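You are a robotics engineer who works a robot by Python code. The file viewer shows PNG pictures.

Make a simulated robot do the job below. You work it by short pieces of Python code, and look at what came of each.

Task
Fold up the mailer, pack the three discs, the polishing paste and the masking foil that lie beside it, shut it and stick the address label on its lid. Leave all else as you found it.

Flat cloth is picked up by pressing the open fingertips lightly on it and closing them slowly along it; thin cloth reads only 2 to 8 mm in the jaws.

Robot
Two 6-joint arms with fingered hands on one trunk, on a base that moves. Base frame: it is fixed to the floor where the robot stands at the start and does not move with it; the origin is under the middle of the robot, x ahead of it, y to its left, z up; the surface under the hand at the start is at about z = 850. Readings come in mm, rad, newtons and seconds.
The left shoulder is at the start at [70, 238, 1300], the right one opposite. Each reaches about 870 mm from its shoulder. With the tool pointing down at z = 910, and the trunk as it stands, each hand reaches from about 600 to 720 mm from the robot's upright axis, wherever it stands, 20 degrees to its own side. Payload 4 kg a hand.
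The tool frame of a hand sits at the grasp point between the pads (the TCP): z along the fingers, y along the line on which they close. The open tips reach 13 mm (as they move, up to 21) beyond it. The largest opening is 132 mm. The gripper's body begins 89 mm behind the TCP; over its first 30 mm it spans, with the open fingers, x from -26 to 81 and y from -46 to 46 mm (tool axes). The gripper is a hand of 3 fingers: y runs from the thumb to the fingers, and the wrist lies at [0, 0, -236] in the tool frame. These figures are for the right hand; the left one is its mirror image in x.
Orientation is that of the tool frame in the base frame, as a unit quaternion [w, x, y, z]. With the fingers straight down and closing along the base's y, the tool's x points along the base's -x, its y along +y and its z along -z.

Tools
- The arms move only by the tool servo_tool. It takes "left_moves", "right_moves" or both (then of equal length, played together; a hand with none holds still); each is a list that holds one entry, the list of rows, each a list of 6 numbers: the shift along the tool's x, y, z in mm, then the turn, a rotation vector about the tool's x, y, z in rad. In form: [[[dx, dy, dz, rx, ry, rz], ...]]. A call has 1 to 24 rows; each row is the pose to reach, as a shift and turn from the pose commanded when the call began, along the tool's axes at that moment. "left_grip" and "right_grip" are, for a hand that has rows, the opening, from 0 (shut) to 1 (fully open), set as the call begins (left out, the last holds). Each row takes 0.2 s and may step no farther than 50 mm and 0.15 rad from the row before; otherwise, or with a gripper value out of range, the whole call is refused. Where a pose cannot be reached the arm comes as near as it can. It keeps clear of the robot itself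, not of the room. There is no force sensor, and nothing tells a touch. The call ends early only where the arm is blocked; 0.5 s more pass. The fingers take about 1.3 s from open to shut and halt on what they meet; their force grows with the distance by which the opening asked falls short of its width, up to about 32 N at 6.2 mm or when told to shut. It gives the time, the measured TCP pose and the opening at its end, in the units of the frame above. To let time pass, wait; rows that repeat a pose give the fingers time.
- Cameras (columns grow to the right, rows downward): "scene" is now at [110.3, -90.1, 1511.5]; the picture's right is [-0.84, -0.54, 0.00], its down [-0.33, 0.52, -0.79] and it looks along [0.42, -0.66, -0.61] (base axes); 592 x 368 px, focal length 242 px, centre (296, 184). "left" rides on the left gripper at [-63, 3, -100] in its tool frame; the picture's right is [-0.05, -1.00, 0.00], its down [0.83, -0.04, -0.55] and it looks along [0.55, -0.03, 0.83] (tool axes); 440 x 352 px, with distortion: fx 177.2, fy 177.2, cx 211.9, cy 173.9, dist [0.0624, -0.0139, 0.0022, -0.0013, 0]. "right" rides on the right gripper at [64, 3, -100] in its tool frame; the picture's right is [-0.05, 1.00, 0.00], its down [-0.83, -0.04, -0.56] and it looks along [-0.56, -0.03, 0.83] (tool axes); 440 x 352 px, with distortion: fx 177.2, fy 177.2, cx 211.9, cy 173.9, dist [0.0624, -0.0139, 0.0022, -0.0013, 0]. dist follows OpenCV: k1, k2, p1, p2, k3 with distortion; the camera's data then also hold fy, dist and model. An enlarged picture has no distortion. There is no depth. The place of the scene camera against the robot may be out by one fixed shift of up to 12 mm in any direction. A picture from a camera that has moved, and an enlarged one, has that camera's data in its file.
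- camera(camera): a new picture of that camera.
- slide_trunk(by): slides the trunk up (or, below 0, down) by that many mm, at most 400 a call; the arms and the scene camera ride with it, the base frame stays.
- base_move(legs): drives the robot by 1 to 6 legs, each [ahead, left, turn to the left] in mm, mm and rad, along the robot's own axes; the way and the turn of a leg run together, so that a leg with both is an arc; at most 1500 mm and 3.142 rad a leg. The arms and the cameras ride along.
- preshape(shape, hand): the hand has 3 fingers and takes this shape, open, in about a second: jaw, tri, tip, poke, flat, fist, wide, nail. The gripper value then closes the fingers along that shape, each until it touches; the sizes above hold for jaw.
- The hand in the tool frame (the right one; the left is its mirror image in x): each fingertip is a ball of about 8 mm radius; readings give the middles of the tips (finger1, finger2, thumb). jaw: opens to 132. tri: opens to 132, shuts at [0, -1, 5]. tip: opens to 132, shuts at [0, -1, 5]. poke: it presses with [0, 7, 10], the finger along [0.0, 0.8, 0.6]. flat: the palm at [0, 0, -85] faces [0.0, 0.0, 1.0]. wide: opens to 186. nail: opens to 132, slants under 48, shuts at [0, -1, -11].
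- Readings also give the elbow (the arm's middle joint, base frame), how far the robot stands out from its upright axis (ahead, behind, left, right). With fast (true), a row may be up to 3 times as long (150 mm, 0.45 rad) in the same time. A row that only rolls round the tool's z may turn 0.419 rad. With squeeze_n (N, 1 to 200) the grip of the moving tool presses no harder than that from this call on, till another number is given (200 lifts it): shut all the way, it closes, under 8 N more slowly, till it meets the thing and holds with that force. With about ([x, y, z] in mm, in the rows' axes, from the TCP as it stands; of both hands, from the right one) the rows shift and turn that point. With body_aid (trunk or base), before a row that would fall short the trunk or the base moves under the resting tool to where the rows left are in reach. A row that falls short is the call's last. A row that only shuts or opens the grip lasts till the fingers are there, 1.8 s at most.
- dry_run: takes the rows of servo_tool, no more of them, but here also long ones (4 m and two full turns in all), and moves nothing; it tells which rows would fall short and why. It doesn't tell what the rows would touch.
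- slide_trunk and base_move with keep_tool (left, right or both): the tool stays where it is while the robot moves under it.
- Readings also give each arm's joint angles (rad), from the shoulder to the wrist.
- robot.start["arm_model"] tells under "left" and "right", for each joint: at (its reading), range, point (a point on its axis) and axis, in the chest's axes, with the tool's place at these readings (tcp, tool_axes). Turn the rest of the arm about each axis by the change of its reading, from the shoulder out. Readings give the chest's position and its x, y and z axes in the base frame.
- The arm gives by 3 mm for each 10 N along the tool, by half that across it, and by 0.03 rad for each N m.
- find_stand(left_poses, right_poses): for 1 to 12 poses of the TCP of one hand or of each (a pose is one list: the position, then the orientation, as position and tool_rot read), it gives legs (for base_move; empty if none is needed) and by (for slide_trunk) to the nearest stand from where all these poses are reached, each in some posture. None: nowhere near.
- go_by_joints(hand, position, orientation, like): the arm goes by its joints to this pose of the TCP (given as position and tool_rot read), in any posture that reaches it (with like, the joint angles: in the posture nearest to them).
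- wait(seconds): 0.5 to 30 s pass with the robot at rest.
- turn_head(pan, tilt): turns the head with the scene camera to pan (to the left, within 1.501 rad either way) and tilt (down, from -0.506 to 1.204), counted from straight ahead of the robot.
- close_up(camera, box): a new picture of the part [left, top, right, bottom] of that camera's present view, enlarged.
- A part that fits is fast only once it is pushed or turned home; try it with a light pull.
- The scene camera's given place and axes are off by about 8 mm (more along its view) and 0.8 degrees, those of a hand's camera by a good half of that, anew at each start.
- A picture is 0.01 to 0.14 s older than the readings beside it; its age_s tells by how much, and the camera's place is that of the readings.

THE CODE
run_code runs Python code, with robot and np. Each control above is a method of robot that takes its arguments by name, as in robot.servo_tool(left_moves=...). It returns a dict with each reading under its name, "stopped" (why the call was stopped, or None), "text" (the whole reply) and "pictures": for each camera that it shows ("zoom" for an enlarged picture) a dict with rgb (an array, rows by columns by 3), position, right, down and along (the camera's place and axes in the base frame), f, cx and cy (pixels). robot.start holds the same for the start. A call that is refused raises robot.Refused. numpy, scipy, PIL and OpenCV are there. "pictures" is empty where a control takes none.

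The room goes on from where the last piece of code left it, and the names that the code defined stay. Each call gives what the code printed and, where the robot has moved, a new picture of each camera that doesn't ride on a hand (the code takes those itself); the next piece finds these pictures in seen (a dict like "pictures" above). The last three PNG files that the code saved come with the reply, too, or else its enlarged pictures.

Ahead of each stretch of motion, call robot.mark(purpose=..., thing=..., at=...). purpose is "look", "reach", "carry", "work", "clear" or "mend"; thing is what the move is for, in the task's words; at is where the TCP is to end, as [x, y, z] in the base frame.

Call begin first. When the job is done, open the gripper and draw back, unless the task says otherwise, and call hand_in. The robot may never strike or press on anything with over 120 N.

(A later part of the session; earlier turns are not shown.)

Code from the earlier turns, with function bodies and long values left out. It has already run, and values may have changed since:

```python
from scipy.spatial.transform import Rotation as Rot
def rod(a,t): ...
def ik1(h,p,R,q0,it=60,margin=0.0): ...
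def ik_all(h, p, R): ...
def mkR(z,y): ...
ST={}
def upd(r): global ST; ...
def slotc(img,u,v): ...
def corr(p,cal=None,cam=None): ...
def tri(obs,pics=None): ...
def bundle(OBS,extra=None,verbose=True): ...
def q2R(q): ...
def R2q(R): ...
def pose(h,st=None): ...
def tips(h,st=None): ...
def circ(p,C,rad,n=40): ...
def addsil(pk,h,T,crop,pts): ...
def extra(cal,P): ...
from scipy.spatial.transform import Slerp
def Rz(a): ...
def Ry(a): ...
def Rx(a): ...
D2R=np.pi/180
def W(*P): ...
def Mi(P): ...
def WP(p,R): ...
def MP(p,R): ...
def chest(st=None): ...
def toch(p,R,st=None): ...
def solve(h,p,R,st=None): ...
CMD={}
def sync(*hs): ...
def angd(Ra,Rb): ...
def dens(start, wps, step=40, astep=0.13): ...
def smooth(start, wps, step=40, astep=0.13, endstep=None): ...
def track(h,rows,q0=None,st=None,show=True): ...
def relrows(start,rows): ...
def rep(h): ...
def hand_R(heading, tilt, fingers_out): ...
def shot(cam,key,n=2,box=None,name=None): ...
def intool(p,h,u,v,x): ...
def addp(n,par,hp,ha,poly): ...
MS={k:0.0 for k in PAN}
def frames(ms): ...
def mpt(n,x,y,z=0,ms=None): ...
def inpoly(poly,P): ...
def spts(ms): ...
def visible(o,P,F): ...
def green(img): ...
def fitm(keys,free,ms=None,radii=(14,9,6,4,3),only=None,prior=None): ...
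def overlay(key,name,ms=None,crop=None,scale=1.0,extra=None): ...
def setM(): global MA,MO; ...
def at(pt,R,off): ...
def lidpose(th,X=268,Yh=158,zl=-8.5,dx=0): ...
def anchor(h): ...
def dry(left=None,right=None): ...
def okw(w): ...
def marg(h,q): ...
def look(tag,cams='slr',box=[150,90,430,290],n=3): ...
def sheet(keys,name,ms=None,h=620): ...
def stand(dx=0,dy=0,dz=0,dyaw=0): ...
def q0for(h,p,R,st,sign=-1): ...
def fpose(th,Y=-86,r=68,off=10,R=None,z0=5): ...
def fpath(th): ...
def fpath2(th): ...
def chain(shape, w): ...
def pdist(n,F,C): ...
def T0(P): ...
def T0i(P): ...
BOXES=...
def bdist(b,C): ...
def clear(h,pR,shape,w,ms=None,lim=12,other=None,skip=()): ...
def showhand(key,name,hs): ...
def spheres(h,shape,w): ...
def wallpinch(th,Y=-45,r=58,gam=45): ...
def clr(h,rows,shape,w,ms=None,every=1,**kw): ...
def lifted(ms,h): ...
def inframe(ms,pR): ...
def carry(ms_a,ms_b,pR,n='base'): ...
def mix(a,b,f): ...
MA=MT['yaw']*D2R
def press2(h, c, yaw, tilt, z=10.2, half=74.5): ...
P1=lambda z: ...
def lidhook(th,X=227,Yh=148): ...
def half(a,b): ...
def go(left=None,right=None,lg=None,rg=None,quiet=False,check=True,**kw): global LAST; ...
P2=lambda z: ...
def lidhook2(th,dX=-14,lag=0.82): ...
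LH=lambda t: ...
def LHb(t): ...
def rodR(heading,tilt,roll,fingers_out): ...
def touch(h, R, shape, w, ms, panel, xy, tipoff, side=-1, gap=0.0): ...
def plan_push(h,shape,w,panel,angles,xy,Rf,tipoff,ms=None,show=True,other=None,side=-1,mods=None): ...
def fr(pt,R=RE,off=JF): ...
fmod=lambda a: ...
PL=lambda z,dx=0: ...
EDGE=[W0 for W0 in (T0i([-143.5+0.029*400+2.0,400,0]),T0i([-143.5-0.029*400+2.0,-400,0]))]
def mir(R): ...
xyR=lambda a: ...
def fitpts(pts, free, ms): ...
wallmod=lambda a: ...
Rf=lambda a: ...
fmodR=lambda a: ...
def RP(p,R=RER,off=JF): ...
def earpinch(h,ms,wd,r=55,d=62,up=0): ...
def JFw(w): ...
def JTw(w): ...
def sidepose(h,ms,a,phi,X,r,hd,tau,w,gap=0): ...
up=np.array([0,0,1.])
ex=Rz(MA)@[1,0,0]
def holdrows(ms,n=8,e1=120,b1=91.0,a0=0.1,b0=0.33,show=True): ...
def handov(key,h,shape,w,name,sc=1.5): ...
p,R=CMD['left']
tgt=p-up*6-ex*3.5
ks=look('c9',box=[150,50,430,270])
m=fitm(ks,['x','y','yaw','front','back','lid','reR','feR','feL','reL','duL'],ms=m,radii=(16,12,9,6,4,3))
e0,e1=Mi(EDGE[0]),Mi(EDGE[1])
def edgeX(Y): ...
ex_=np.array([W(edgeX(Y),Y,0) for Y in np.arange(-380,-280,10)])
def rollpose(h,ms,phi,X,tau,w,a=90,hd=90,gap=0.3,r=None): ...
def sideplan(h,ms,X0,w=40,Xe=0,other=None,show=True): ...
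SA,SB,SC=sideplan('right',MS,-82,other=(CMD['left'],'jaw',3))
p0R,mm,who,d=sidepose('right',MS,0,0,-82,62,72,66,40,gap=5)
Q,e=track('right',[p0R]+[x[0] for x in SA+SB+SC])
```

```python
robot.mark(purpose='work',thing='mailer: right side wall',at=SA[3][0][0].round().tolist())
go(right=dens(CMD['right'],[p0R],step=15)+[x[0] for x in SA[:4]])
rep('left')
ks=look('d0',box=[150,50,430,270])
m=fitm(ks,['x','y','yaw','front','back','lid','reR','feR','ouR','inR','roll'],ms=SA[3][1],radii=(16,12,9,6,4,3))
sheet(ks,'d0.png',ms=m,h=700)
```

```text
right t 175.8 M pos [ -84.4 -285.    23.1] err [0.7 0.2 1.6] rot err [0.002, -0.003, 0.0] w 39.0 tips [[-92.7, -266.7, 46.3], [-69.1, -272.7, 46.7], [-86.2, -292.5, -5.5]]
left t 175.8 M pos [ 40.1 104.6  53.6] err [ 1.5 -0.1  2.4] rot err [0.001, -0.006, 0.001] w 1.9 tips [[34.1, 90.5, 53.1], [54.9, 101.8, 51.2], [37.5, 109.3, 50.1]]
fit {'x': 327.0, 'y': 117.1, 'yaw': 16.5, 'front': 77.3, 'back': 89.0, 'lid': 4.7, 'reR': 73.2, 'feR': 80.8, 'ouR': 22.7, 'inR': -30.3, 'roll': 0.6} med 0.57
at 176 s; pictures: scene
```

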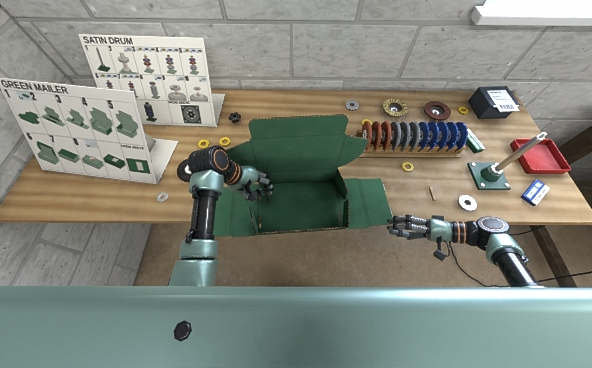

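View /workdir/runs/start0/d0.png

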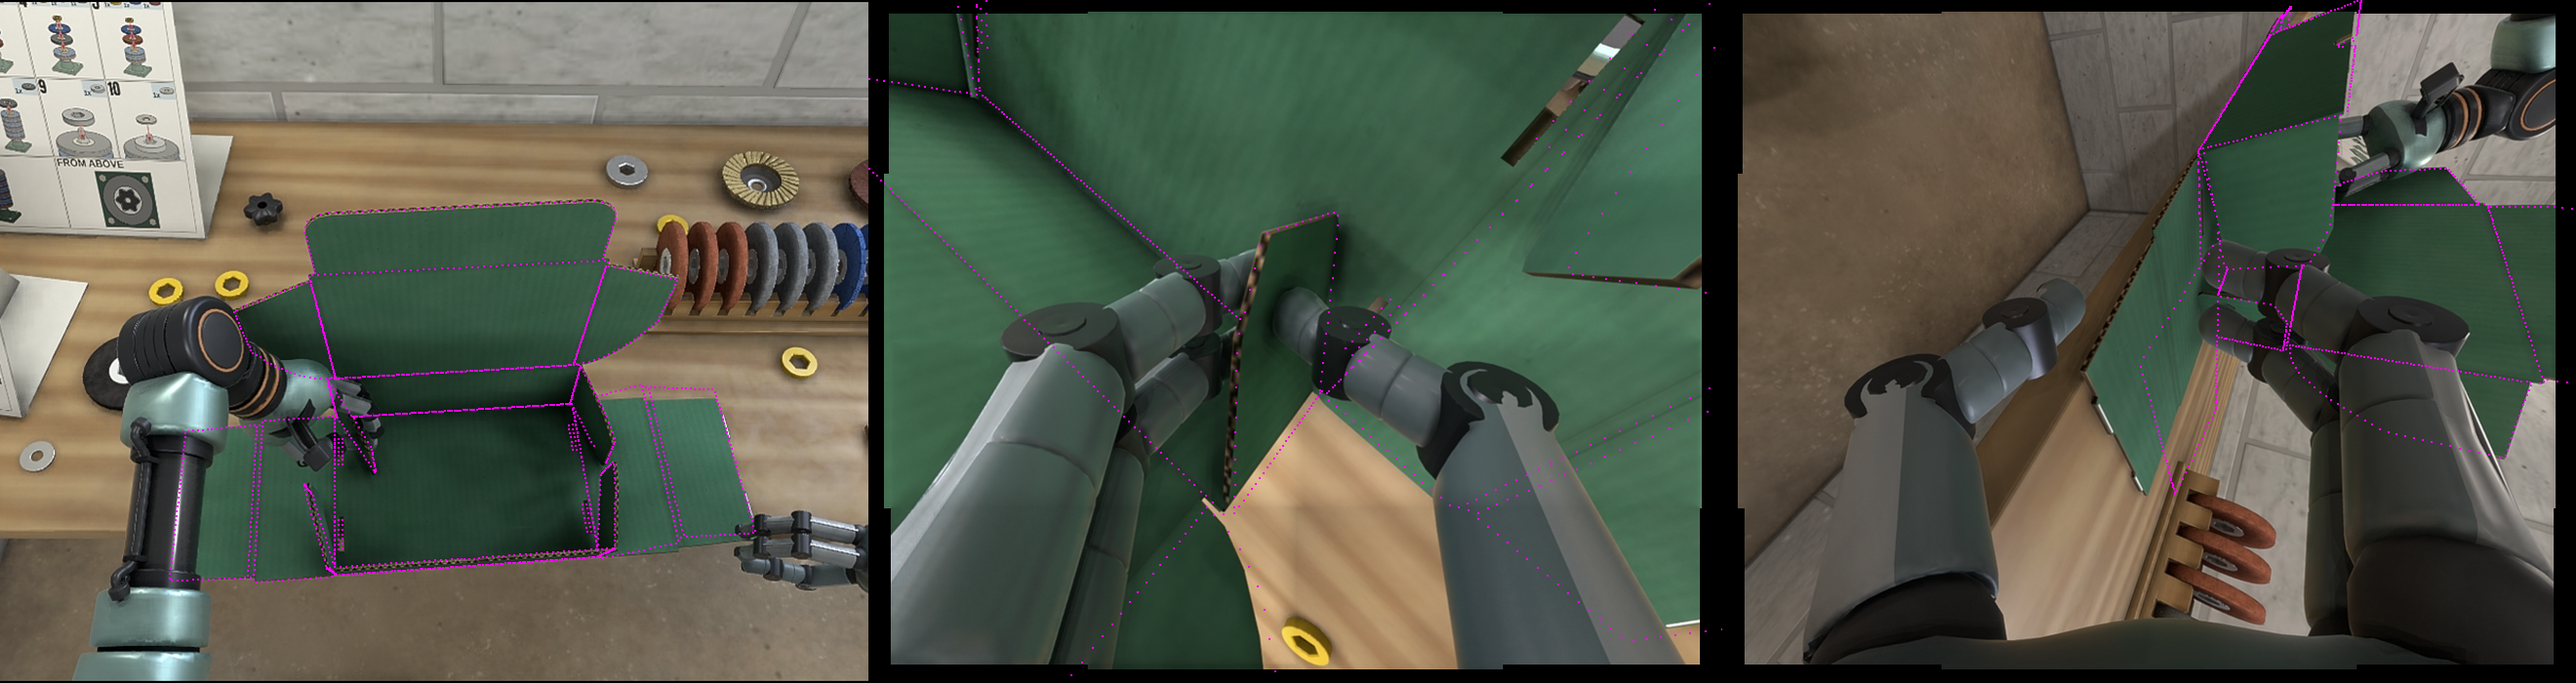

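```python
m.update(ouR=3,inR=0,roll=0)
m=fitm(ks,['x','y','yaw','front','back','lid','reR','feR','ouR','reL','feL','roll'],ms=m,radii=(16,12,9,6,4,3))
sheet(ks,'d0.png',ms=m,h=700)
MS.update(m); setM(); e0,e1=Mi(EDGE[0]),Mi(EDGE[1])
print([ (Y,round(edgeX(Y),1)) for Y in (-380,-296,-270,-200,0,200,296)])
shot('scene','Sz',6,box=[330,170,420,250])
overlay('Sz','z.png',extra=np.array([W(edgeX(Y),Y,0) for Y in np.arange(-380,-280,10)]),scale=2)
rep('left');rep('right')
```

```text
fit {'x': 327.4, 'y': 116.5, 'yaw': 16.6, 'front': 77.0, 'back': 89.1, 'lid': 4.7, 'reR': 73.6, 'feR': 81.2, 'ouR': 1.2, 'reL': 118.1, 'feL': 74.3, 'roll': 0.5} med 0.68
[(-380, np.float64(-82.6)), (-296, np.float64(-75.8)), (-270, np.float64(-73.8)), (-200, np.float64(-68.1)), (0, np.float64(-52.0)), (200, np.float64(-35.9)), (296, np.float64(-28.1))]
left t 175.8 M pos [ 38.4 103.8  53.6] err [ 1.5 -0.1  2.4] rot err [0.001, -0.006, 0.001] w 1.9 tips [[31.7, 90.1, 53.1], [53.0, 100.5, 51.2], [35.9, 108.7, 50.1]]
right t 175.8 M pos [-102.9 -279.9   23.1] err [0.7 0.2 1.6] rot err [0.002, -0.003, 0.0] w 39.0 tips [[-110.4, -261.3, 46.3], [-87.2, -268.3, 46.7], [-105.1, -287.3, -5.5]]
at 176 s; pictures: z.png
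```

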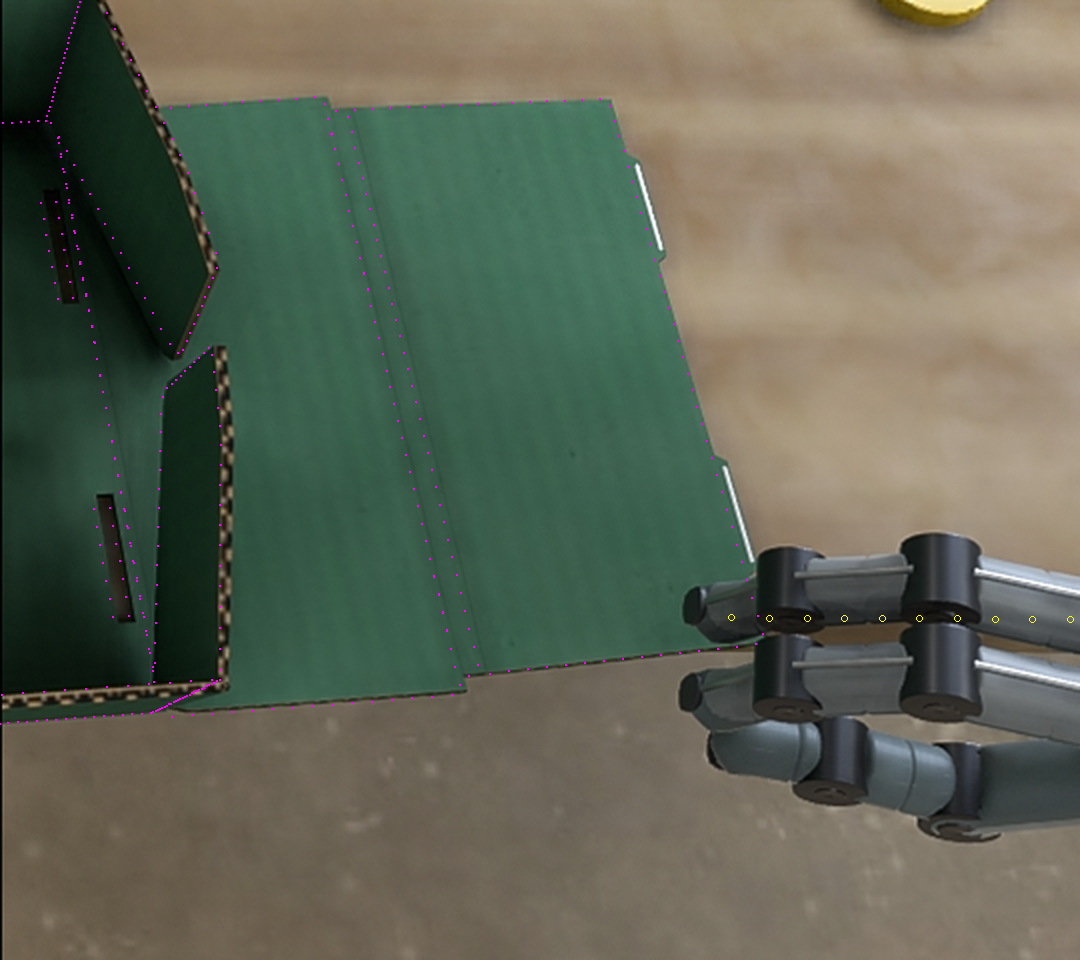

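View /workdir/runs/start0/d0.png

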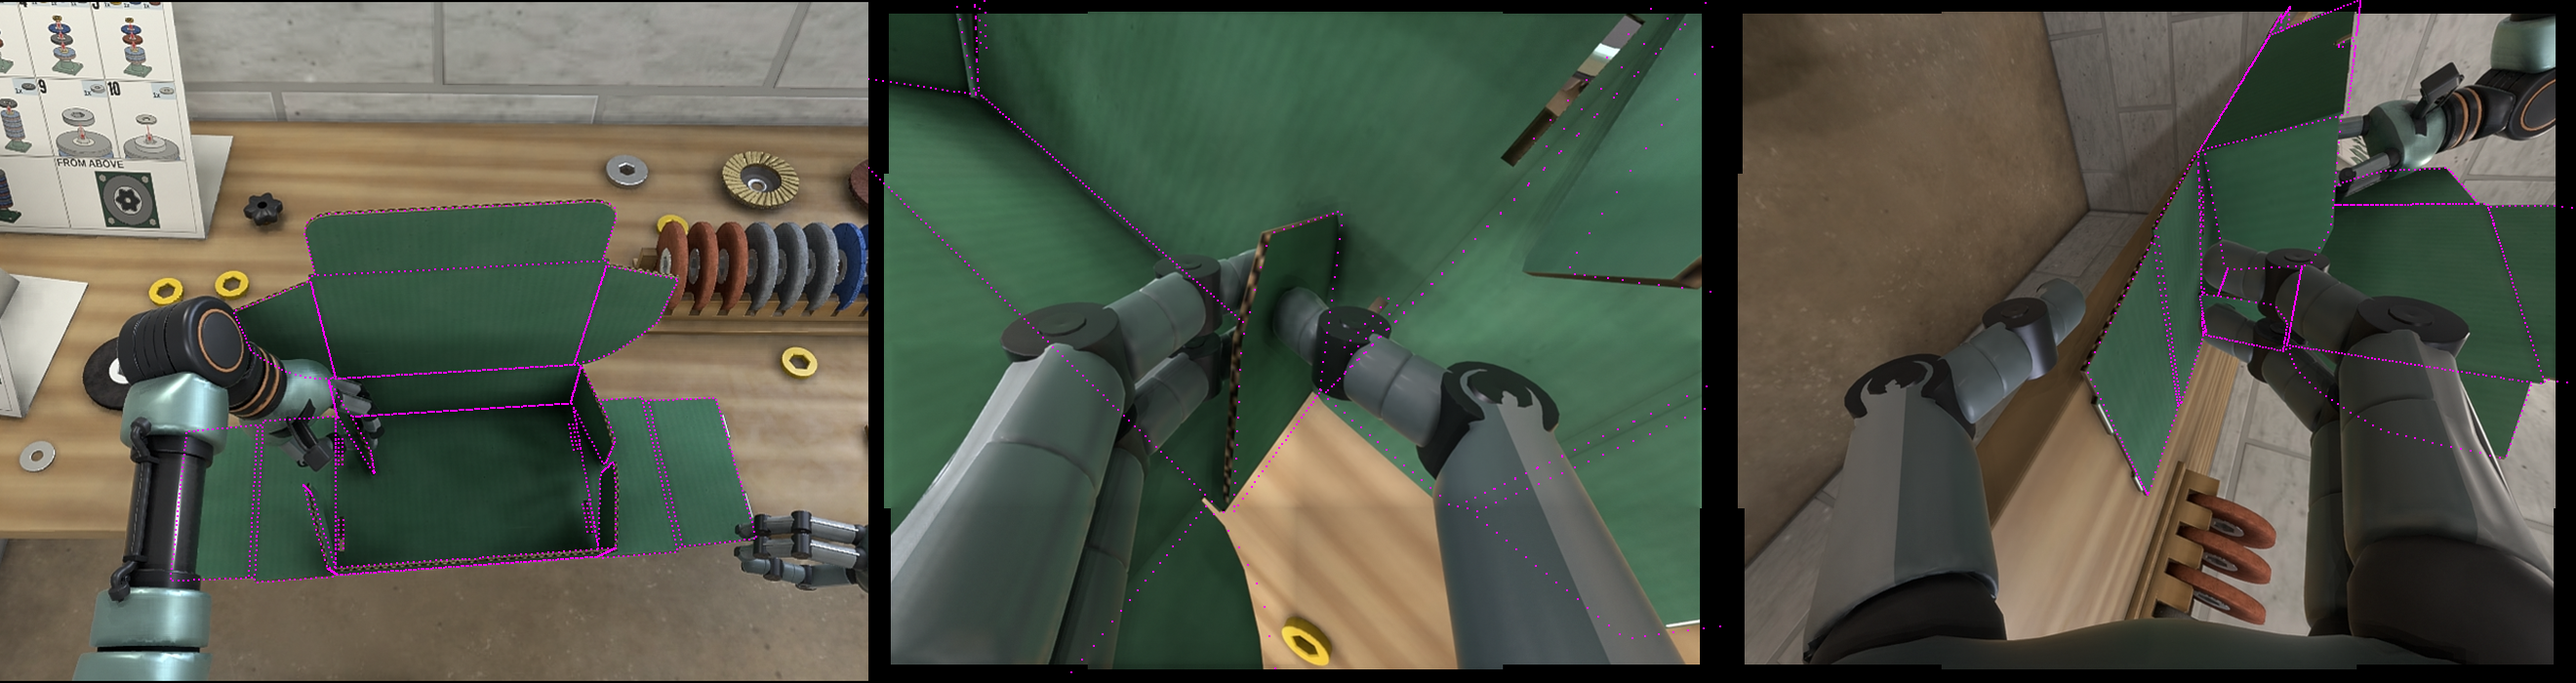

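```python
MS['ouR']=0; MS['roll']=0
Rd=Rz(MA)@hand_R(66,52,False)
for rl in (8,-8):
    R_=Rd@Rz(rl*D2R); print(rl,[(Rz(MA).T@R_@np.array(t)).round(1).tolist() for t in ST['right_fingertips']])
F2=np.array(ST['right_fingertips'][1]); print(F2)
```

```text
8 [[0.8, 23.3, 19.9], [22.1, 11.9, 17.5], [-9.5, -11.5, -25.6]]
-8 [[-7.1, 24.4, 17.1], [15.8, 16.9, 20.0], [-2.0, -14.8, -25.6]]
[-11.6  27.9   4.9]
at 176 s; pictures: none, as the robot has not moved
```

```python
Rd=Rz(MA)@hand_R(66,52,False)@Rz(8*D2R)
def dragpose(pt,z): return (W(pt[0],pt[1],z)-Rd@F2,Rd)
c0=np.array([-66,-272.]); piv=np.array([40,100.])
arc=[piv+(Rz(-a*D2R)@np.r_[c0-piv,0])[:2] for a in (1.5,3,4.5,5.8)]
print(np.round(arc))
zc=2.6+8.2
rows1=smooth(CMD['right'],[dragpose(c0+[-3,0],30),dragpose(c0,zc+4)],step=14,astep=0.1)+[dragpose(c0,zc-2.5)]
rows2=[dragpose(a,zc-2.5) for a in arc]
clr('right',rows1+rows2,'jaw',39,lim=12)
Q,e=track('right',rows1+rows2)
```

```text
[[ -76. -269.]
 [ -85. -266.]
 [ -95. -263.]
 [-103. -259.]]
  0 [(11.4, 'thtip', 'inR')]
  1 [(10.4, 'thtip', 'inR')]
  2 [(10.6, 'thtip', 'inR')]
  4 [(4.5, 'f2tip', 'inR'), (6.9, 'f2tip', 'table')]
  5 [(-2.0, 'f2tip', 'inR'), (0.4, 'f2tip', 'table')]
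  6 [(-2.0, 'f2tip', 'inR'), (0.5, 'f2tip', 'table')]
  7 [(-2.0, 'f2tip', 'inR'), (5.7, 'f2tip', 'table')]
  8 [(2.6, 'f2tip', 'inR')]
  9 [(9.7, 'f2tip', 'inR')]
right rows 10 err 0.0 min margin 0.68 at 0 [-0.19  0.62  0.    1.24  1.83 -1.33 -1.92] max step 0.12 end [-0.35  0.62  0.    1.44  1.68 -1.11 -1.66]
at 176 s; pictures: none, as the robot has not moved
```

```python
robot.mark(purpose='mend',thing='mailer: right side wall',at=rows2[-1][0].round().tolist())
go(right=rows1); print(ST['right_fingertips'])
```

```text
right t 177.3 M pos [ -87.2 -285.4   -6.9] err [ 0.9 -1.5  2.3] rot err [0.004, -0.005, 0.006] w 39.1 tips [[-86.7, -262.2, 13.1], [-65.3, -273.4, 10.7], [-96.5, -296.8, -32.6]]
[[12.7, 27.5, 4.8], [-11.6, 27.9, 4.9], [-0.1, -29.3, 4.5]]
at 177 s; pictures: scene
```

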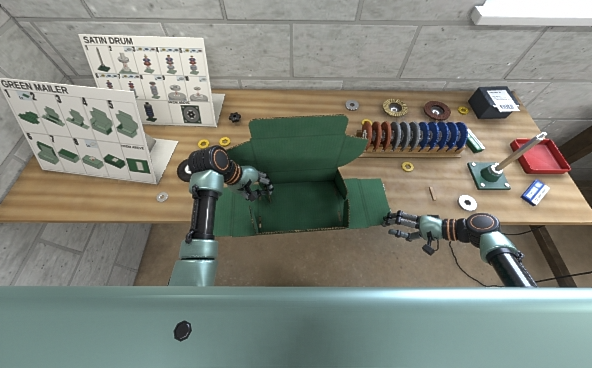

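```python
rows2=[dragpose(a,zc-3.2) for a in arc]
go(right=rows2); rep('left')
ks=look('d1',box=[150,50,430,270])
m=dict(MS); m['yaw']-=5.6; c_=W(np.r_[piv+(Rz(-5.6*D2R)@np.r_[-piv,0])[:2],0]); m['x'],m['y']=c_[:2]; m['reL']+=5
m=fitm(ks,['x','y','yaw','front','back','lid','reR','feR','ouR','reL','feL','roll'],ms=m,radii=(20,14,9,6,4,3))
sheet(ks,'d1.png',ms=m,h=700)
```

```text
right t 178.7 M pos [-123.9 -273.3   -6.1] err [ 1.3 -2.   3.8] rot err [0.002, -0.005, 0.006] w 39.0 tips [[-123.3, -250.0, 13.9], [-101.3, -260.6, 12.1], [-133.2, -284.7, -31.8]]
left t 178.7 M pos [ 38.2 104.   53.5] err [1.3 0.  2.3] rot err [0.001, -0.006, 0.001] w 1.9 tips [[31.4, 91.6, 53.3], [52.9, 100.6, 51.1], [35.7, 108.8, 50.0]]
fit {'x': 328.4, 'y': 114.5, 'yaw': 16.2, 'front': 76.1, 'back': 89.6, 'lid': 4.6, 'reR': 77.4, 'feR': 82.8, 'ouR': 0.4, 'reL': 116.9, 'feL': 73.2, 'roll': -0.1} med 0.66
at 179 s; pictures: scene
```

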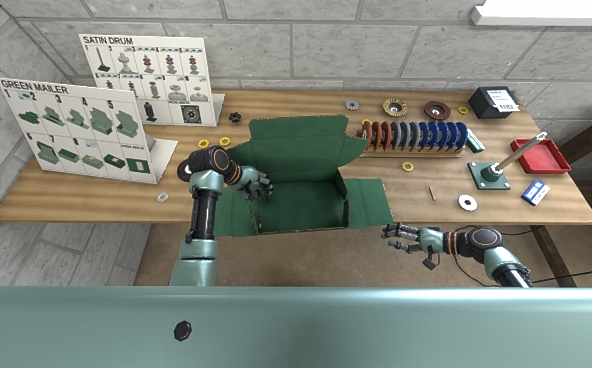

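View /workdir/runs/start0/d1.png

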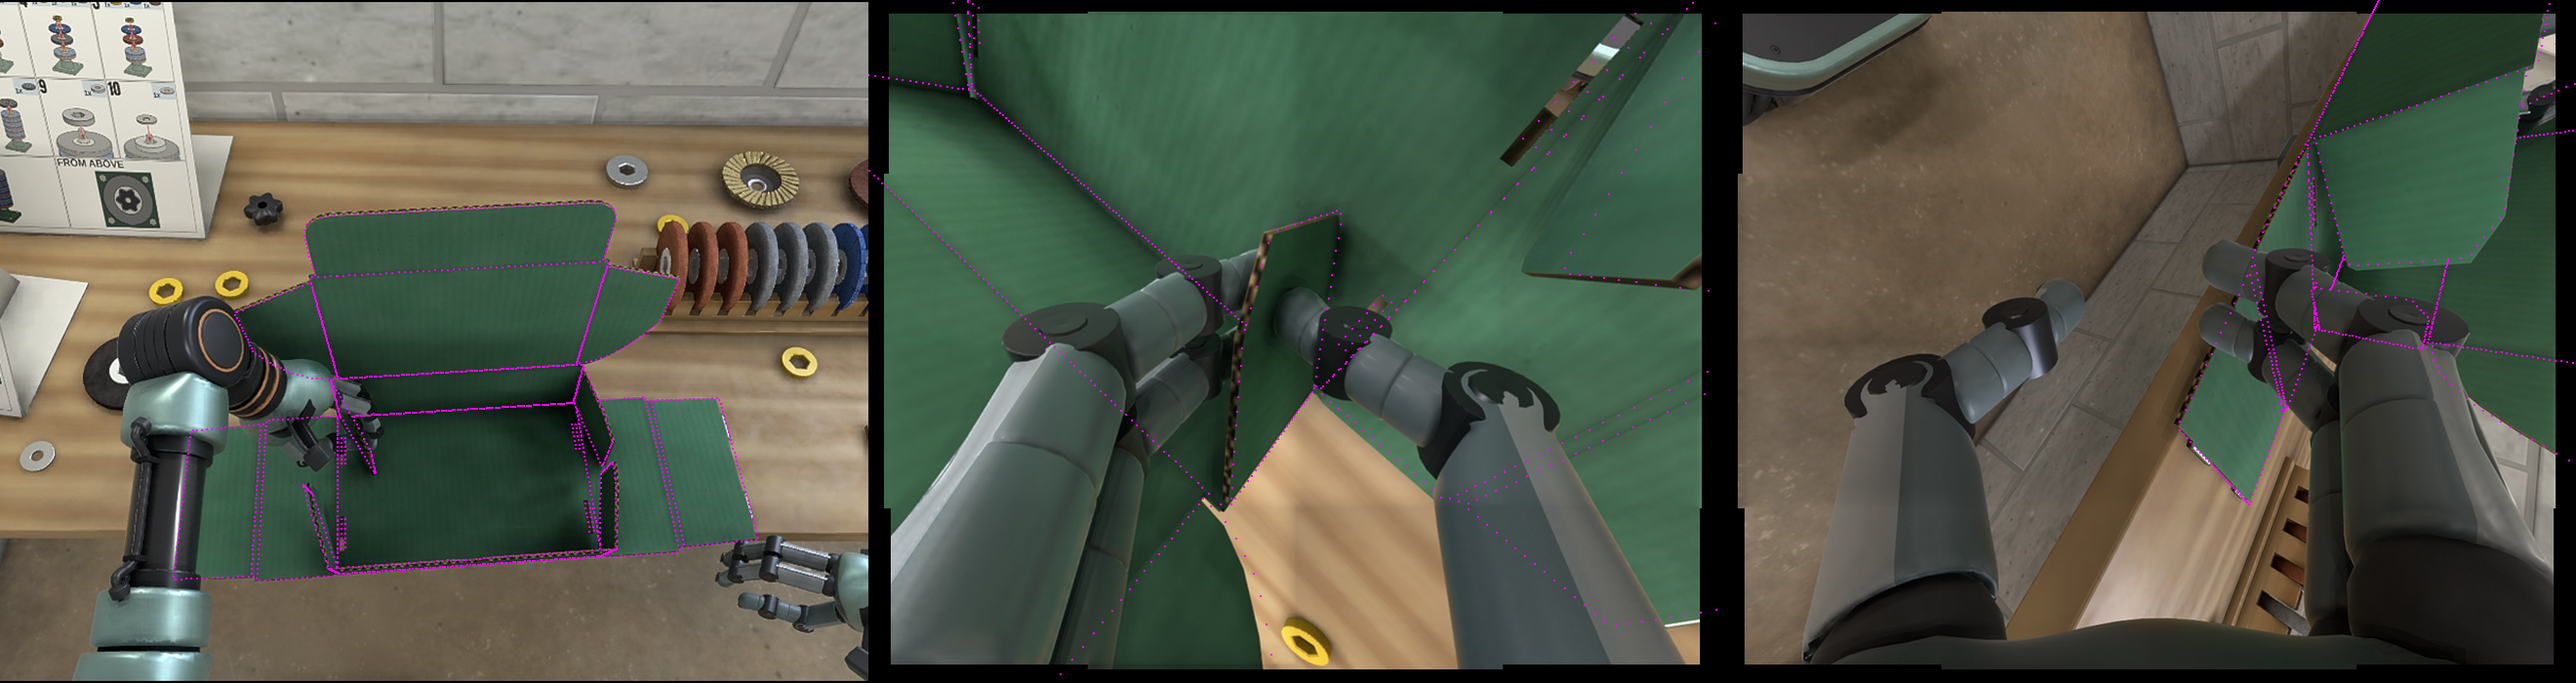

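```python
MS.update(m); MS['ouR']=0; MS['roll']=0; setM(); e0,e1=Mi(EDGE[0]),Mi(EDGE[1]); print(edgeX(-272),edgeX(-296))
anchor('right')
Rd=Rz(MA)@hand_R(66,52,False)@Rz(8*D2R)
c0=np.array([-62,-272.])
rows1=smooth(CMD['right'],[dragpose((-92,-263),21),dragpose(c0+[-6,1],21),dragpose(c0,zc+3)],step=14,astep=0.1)+[dragpose(c0,zc-3.5)]
clr('right',rows1,'jaw',39,lim=9)
go(right=rows1); print(ST['right_fingertips'])
```

```text
-72.50876769452215 -74.27546321345196
  3 [(3.5, 'f2tip', 'inR'), (5.9, 'f2tip', 'table')]
  4 [(-3.0, 'f2tip', 'inR'), (-0.6, 'f2tip', 'table')]
right t 180.1 M pos [ -84.7 -284.4  -11. ] err [-0.6 -0.4 -0.8] rot err [0.0, -0.002, -0.004] w 40.2 tips [[-83.9, -261.0, 8.9], [-60.4, -271.5, 9.2], [-94.2, -295.8, -36.7]]
[[12.7, 27.5, 4.8], [-12.7, 31.3, 4.7], [-0.1, -29.3, 4.5]]
at 180 s; pictures: scene
```

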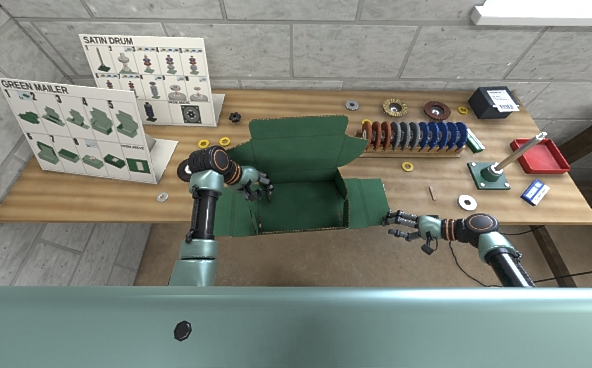

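```python
arc=[piv+(Rz(-a*D2R)@np.r_[c0-piv,0])[:2] for a in (1.2,2.6,4,5.2,6.0)]
rows2=[dragpose(a,zc-3.8) for a in arc]
go(right=rows2); rep('left'); print(ST['right_fingertips'])
ks=look('d2',box=[150,50,430,270])
m=dict(MS); m['yaw']-=5.6; c_=W(np.r_[piv+(Rz(-5.6*D2R)@np.r_[-piv,0])[:2],0]); m['x'],m['y']=c_[:2]; m['reL']+=5
m=fitm(ks,['x','y','yaw','front','back','lid','reR','feR','ouR','reL','feL','roll'],ms=m,radii=(20,14,9,6,4,3))
sheet(ks,'d2.png',ms=m,h=660)
```

```text
right t 181.6 M pos [-120.4 -267.6   -9.6] err [2.1 3.6 0.9] rot err [0.007, -0.001, -0.007] w 40.7 tips [[-117.9, -243.8, 10.8], [-96.7, -255.5, 8.9], [-129.9, -278.8, -35.3]]
left t 181.6 M pos [ 36.6 105.4  52.3] err [ 0.8 -1.1  1.1] rot err [0.001, -0.003, -0.002] w 1.7 tips [[29.8, 92.9, 52.1], [51.2, 102.1, 49.9], [33.4, 109.1, 47.6]]
[[11.7, 28.6, 5.5], [-12.6, 29.4, 5.1], [-0.1, -29.3, 4.5]]
fit {'x': 320.6, 'y': 117.5, 'yaw': 11.3, 'front': 75.3, 'back': 92.3, 'lid': 3.3, 'reR': 75.9, 'feR': 82.2, 'ouR': -0.1, 'reL': 118.7, 'feL': 76.1, 'roll': -0.2} med 0.67
at 182 s; pictures: scene
```

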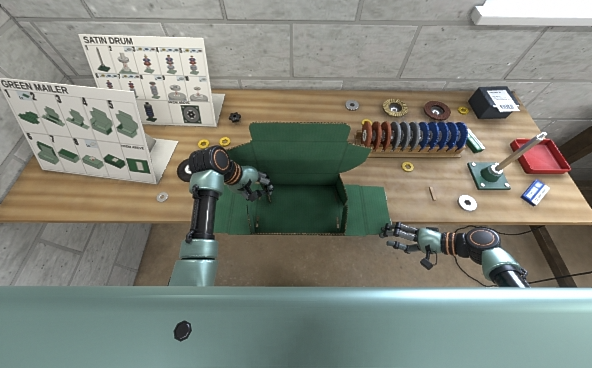

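View /workdir/runs/start0/d2.png

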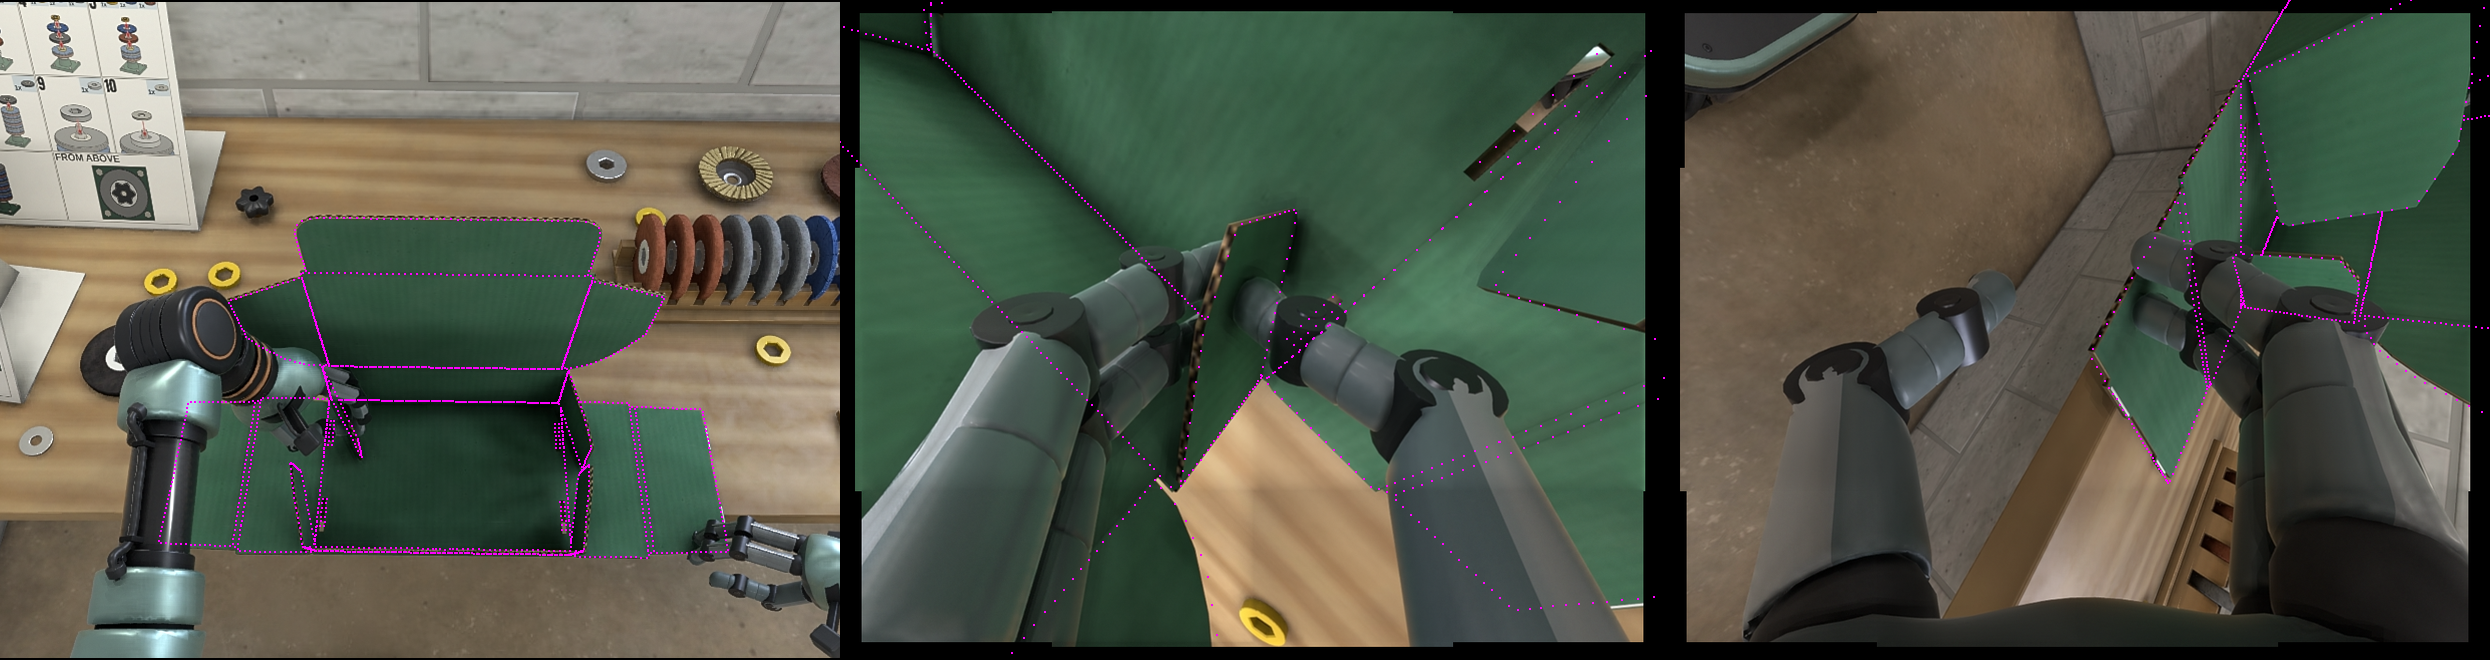

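```python
MS.update(m); MS['ouR']=0; MS['roll']=0; setM(); e0,e1=Mi(EDGE[0]),Mi(EDGE[1]); print([(Y,round(edgeX(Y),1)) for Y in (-380,-296,0,296)])
def sidepose(h,ms,a,phi,X,r,hd,tau,w,gap=0,roll=0):
    s='R' if h=='right' else 'L'; sg=-1 if h=='right' else 1
    mm=dict(ms); mm['ou'+s]=a; mm['ri'+s]=phi/2; mm['in'+s]=phi/2
    if a>60:
        for k in ('fe','re'): mm[k+s]=max(mm[k+s],a)
    R=Rz(MA)@hand_R(-sg*hd,tau,False)@Rz(sg*roll*D2R)
    pR,who,d=touch(h,R,'jaw',w,mm,'in'+s,(X,sg*(219+r)),JFw(w),-1,gap)
    return pR,mm,who,d
def sideplan(h,ms,X0,w=40,Xe=0,other=None,show=True):
    KEY=[(0,0,X0,59,74,66,13),(7,0,X0,59,74,66,13),(15,0,X0,58,75,66,13),(24,0,X0+1,56,76,66,12),(34,0,X0+3,54,78,65,10),(44,0,-58,52,80,64,7),(55,0,-40,51,82,63,4),(66,0,-23,50,84,62,2),(76,0,-10,50,85,61,0),(84,0,Xe-3,50,86,60,0),(90,0,Xe,50,86,59,0)]
    KEY2=[(90,15,Xe,49,86,55,0),(90,30,Xe,47,87,50,0),(90,45,Xe,44,88,45,0),(90,60,Xe,40,89,39,0),(90,75,Xe,37,90,33,0)]
    A=[];B=[];C=[]
    for k in KEY+KEY2:
        pR,mm,who,d=sidepose(h,ms,*k[:6],w,roll=k[6]); (A if k in KEY else B).append((pR,mm))
        if show: print(k[:2],who,round(d),'F',Mi(pR[0]+pR[1]@JFw(w)).round().tolist(),'T',Mi(pR[0]+pR[1]@JTw(w)).round().tolist(),clear(h,pR,'jaw',w,mm,lim=10,other=other,skip=('inR','inL'))[:3])
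    for phi,tau in [(90,28),(105,23),(118,20),(130,18),(139,17.5),(146,17.5)]:
        pR,mm,r=rollpose(h,ms,phi,Xe,tau,w); (B if phi<=90 else C).append((pR,mm))
        if show>1: print(phi,'r %.0f'%r,'F',Mi(pR[0]+pR[1]@JFw(w)).round().tolist(),'T',Mi(pR[0]+pR[1]@JTw(w)).round().tolist(),clear(h,pR,'jaw',w,mm,lim=10,other=other)[:4])
    return A,B,C
X0=edgeX(-290)-28
SA,SB,SC=sideplan('right',MS,X0,other=(CMD['left'],'jaw',3))
R1_=SA[0][0][1]
print([(Mi(SA[0][0][0]+R1_@np.array(t))).round(1).tolist() for t in [[12,28.5,4.8],[-12,28.5,4.8],[0,-29,4.5]]])
ex=Rz(MA)@[1,0,0]; ey=Rz(MA)@[0,1,0]
pU=(SA[0][0][0]-up*8,R1_)
p,R=CMD['right']; Rm=Slerp([0,1],Rot.from_matrix([R,R1_]))
def FP(pt,R): return (W(pt)-R@JFw(40),R)
f0=Mi(p+R@JFw(40)); fU=Mi(pU[0]+R1_@JFw(40)); print(f0,fU)
path=smooth(CMD['right'],[FP(f0+[0,-3,12],R),FP((f0[0]-4,-300,21),Rm(0.3).as_matrix()),FP((fU[0]-10,-324,0),Rm(0.7).as_matrix()),FP((fU[0]-7,-312,fU[2]+4),R1_),pU],step=16,astep=0.1)
for pp in path: print(Mi(pp[0]+pp[1]@JFw(40)).round(),clear('right',pp,'jaw',40,MS,lim=10)[:3])
Q,e=track('right',path+[x[0] for x in SA+SB+SC])
```

```text
[(-380, np.float64(-40.7)), (-296, np.float64(-41.7)), (0, np.float64(-45.3)), (296, np.float64(-49.0))]
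(0, 0) f2m 32 F [-70.0, -278.0, -31.0] T [-64.0, -304.0, -81.0] [(7.7, 'f2tip', 'table')]
(7, 0) f2m 26 F [-70.0, -280.0, -7.0] T [-64.0, -306.0, -58.0] [(7.7, 'f2tip', 'table')]
(15, 0) f2d 21 F [-70.0, -278.0, 18.0] T [-63.0, -303.0, -33.0] []
(24, 0) f2d 18 F [-69.0, -270.0, 43.0] T [-63.0, -295.0, -8.0] []
(34, 0) f1m 14 F [-67.0, -257.0, 68.0] T [-62.0, -283.0, 17.0] []
(44, 0) f1m 10 F [-58.0, -240.0, 89.0] T [-56.0, -266.0, 39.0] []
(55, 0) f1tip 10 F [-40.0, -220.0, 108.0] T [-40.0, -247.0, 57.0] []
(66, 0) f1tip 10 F [-23.0, -198.0, 121.0] T [-24.0, -225.0, 71.0] []
(76, 0) f1tip 10 F [-10.0, -177.0, 131.0] T [-12.0, -205.0, 81.0] []
(84, 0) f1tip 10 F [-3.0, -158.0, 135.0] T [-5.0, -187.0, 86.0] []
(90, 0) f1tip 10 F [0.0, -144.0, 137.0] T [-2.0, -174.0, 88.0] []
(90, 15) f1tip 10 F [-0.0, -130.0, 137.0] T [-2.0, -163.0, 91.0] []
(90, 30) f1tip 10 F [0.0, -117.0, 133.0] T [-2.0, -154.0, 89.0] []
(90, 45) f1tip 10 F [0.0, -107.0, 125.0] T [-1.0, -148.0, 85.0] [(4.6, 'thtip', 'ouR'), (4.6, 'thtip', 'riR')]
(90, 60) f1tip 9 F [0.0, -101.0, 115.0] T [-1.0, -145.0, 79.0] [(1.8, 'thtip', 'ouR'), (2.1, 'thtip', 'riR')]
(90, 75) f1tip 9 F [0.0, -97.0, 105.0] T [0.0, -145.0, 74.0] [(1.1, 'thtip', 'ouR'), (3.6, 'thtip', 'riR')]
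[[-81.3, -275.7, -33.3], [-58.2, -280.0, -28.3], [-63.6, -303.6, -81.9]]
[ -81.08 -266.57    8.93] [ -69.77 -278.    -38.73]
[ -82. -272.   21.] [(9.4, 'f2tip', 'inR')]
[ -84. -287.   21.] []
[ -85. -302.   21.] []
[ -83. -315.   14.] []
[ -80. -324.    2.] []
[ -79. -323.  -12.] []
[ -77. -318.  -26.] []
[ -76. -308.  -36.] []
[ -73. -293.  -38.] []
[ -70. -278.  -39.] [(5.3, 'f2m', 'inR'), (8.8, 'f2tip', 'table')]
right rows 32 err 0.0 min margin 0.00 at 30 [ 0.07 -0.14  0.    1.72  0.17 -1.78 -1.51] max step 0.25 end [ 0.07 -0.13  0.    1.69  0.18 -1.75 -1.52]
at 182 s; pictures: none, as the robot has not moved
```

```python
pl,Rl=CMD['left']
robot.mark(purpose='reach',thing='mailer: right side wall',at=pU[0].round().tolist())
go(left=[(pl-up*1.2,Rl),(pl-up*2.5,Rl)],right=path)
ks=look('d3',box=[150,50,430,270])
m=fitm(ks,['x','y','yaw','front','back','lid','reR','feR','ouR','reL','feL','roll'],radii=(9,6,4,3))
sheet(ks,'d3.png',ms=m,h=660)
```

```text
left t 184.2 M pos [ 33.8 103.7  51.4] err [ 0.2 -0.9  2.7] rot err [-0.001, -0.005, -0.001] w 1.8 tips [[28.1, 90.8, 51.2], [48.7, 101.7, 49.0], [30.3, 107.1, 46.7]]
right t 184.2 M pos [ -71.2 -293.1  -65.5] err [-3.3  1.6 -3.3] rot err [0.001, 0.008, -0.005] w 39.0 tips [[-83.8, -273.5, -44.6], [-60.4, -279.3, -40.4], [-67.1, -302.1, -93.4]]
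fit {'x': 323.1, 'y': 117.7, 'yaw': 11.5, 'front': 72.2, 'back': 93.9, 'lid': 1.7, 'reR': 74.2, 'feR': 83.0, 'ouR': -1.7, 'reL': 120.7, 'feL': 76.2, 'roll': -0.2} med 0.88
at 184 s; pictures: scene
```

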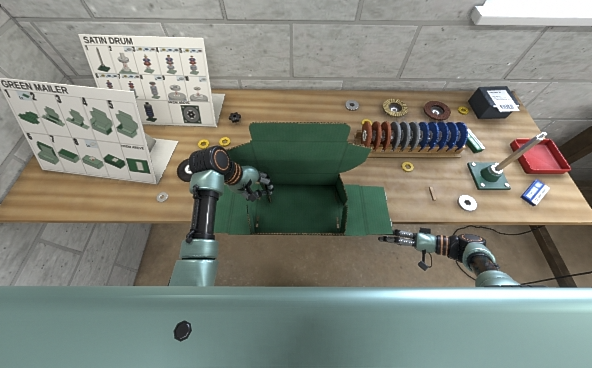

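View /workdir/runs/start0/d3.png

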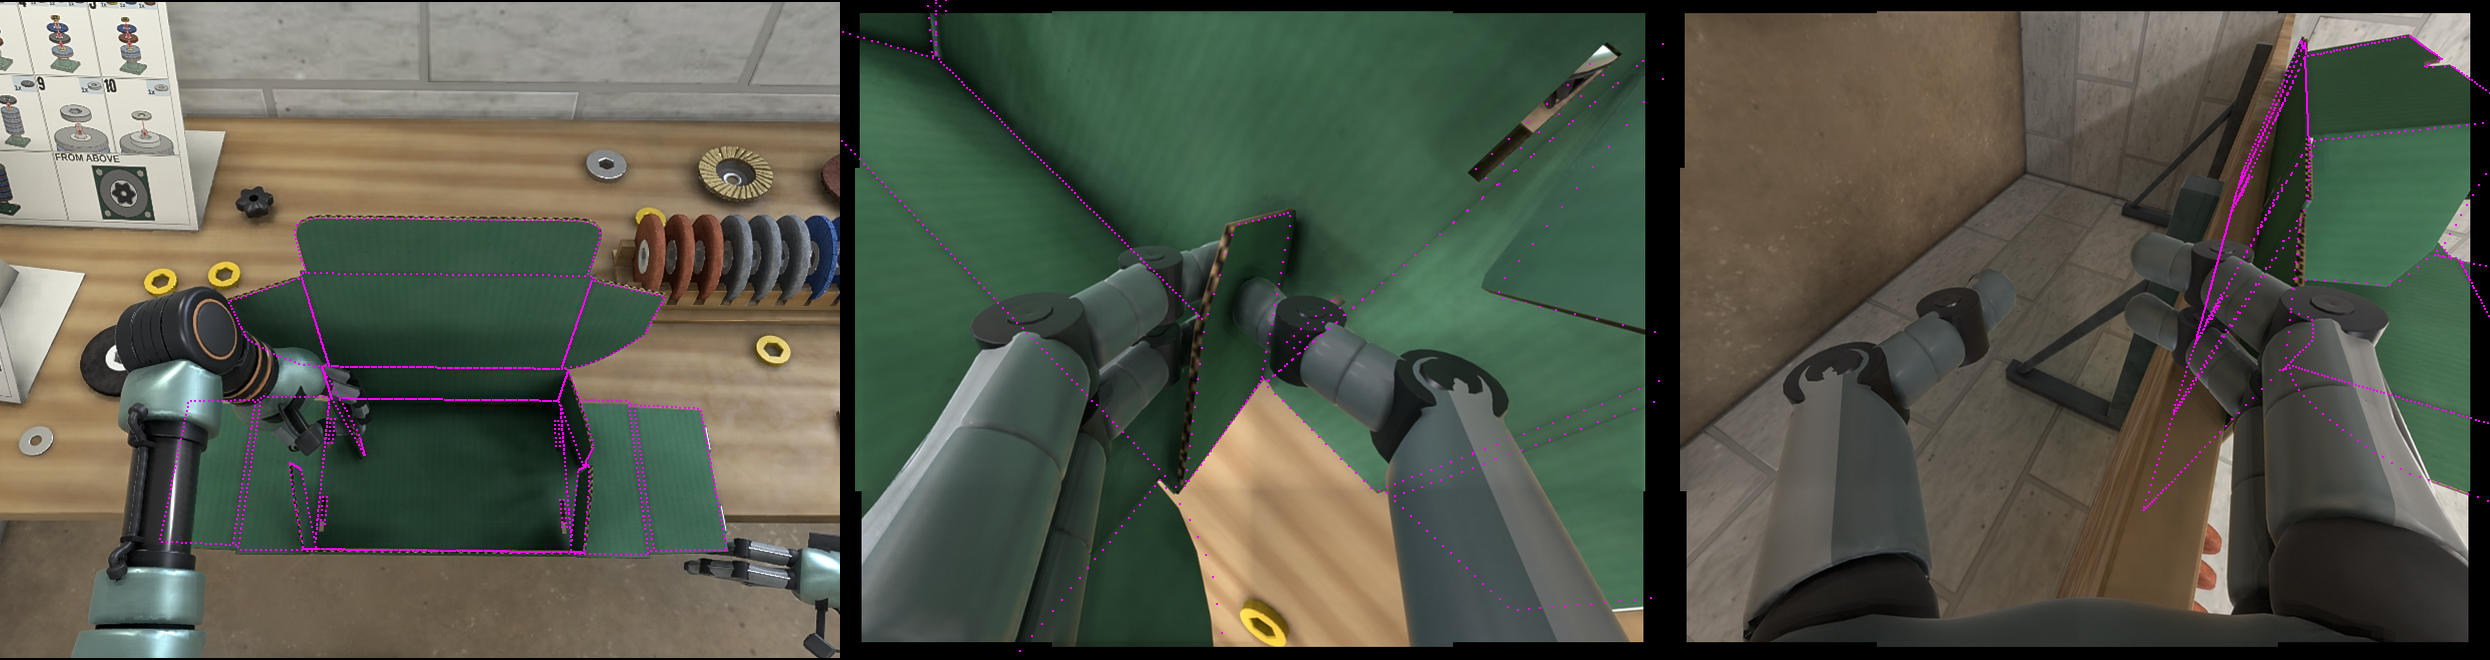

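```python
p,R=CMD['right']; CMD['right']=(p+Rz(MA)@np.array([-2.0,1.8,-3.5]),R)
MS['x']=321.3; setM()
SA,SB,SC=sideplan('right',MS,X0,show=False)
robot.mark(purpose='work',thing='mailer: right side wall',at=SA[5][0][0].round().tolist())
go(right=[x[0] for x in SA[:6]]); rep('left')
ks=look('d4',box=[150,50,430,270])
m=fitm(ks,['x','y','yaw','front','back','lid','reR','feR','ouR','inR','reL','feL','roll'],ms=SA[5][1],radii=(14,9,6,4,3))
sheet(ks,'d4.png',ms=m,h=660)
```

```text
right t 185.8 M pos [ -58.9 -257.7   69.3] err [-1.5 -0.9  3.3] rot err [-0.005, 0.003, -0.006] w 39.3 tips [[-70.5, -240.0, 88.6], [-47.5, -241.0, 93.6], [-57.0, -267.1, 41.2]]
left t 185.8 M pos [ 35.8 105.1  54.9] err [2.9 0.3 6.2] rot err [-0.002, -0.01, 0.004] w 2.3 tips [[30.2, 92.1, 54.7], [50.7, 103.1, 52.6], [32.3, 108.4, 50.2]]
fit {'x': 320.4, 'y': 117.6, 'yaw': 12.6, 'front': 77.1, 'back': 87.3, 'lid': 5.6, 'reR': 76.9, 'feR': 82.2, 'ouR': 31.6, 'inR': 37.4, 'reL': 120.3, 'feL': 71.4, 'roll': -1.0} med 0.75
at 186 s; pictures: scene
```

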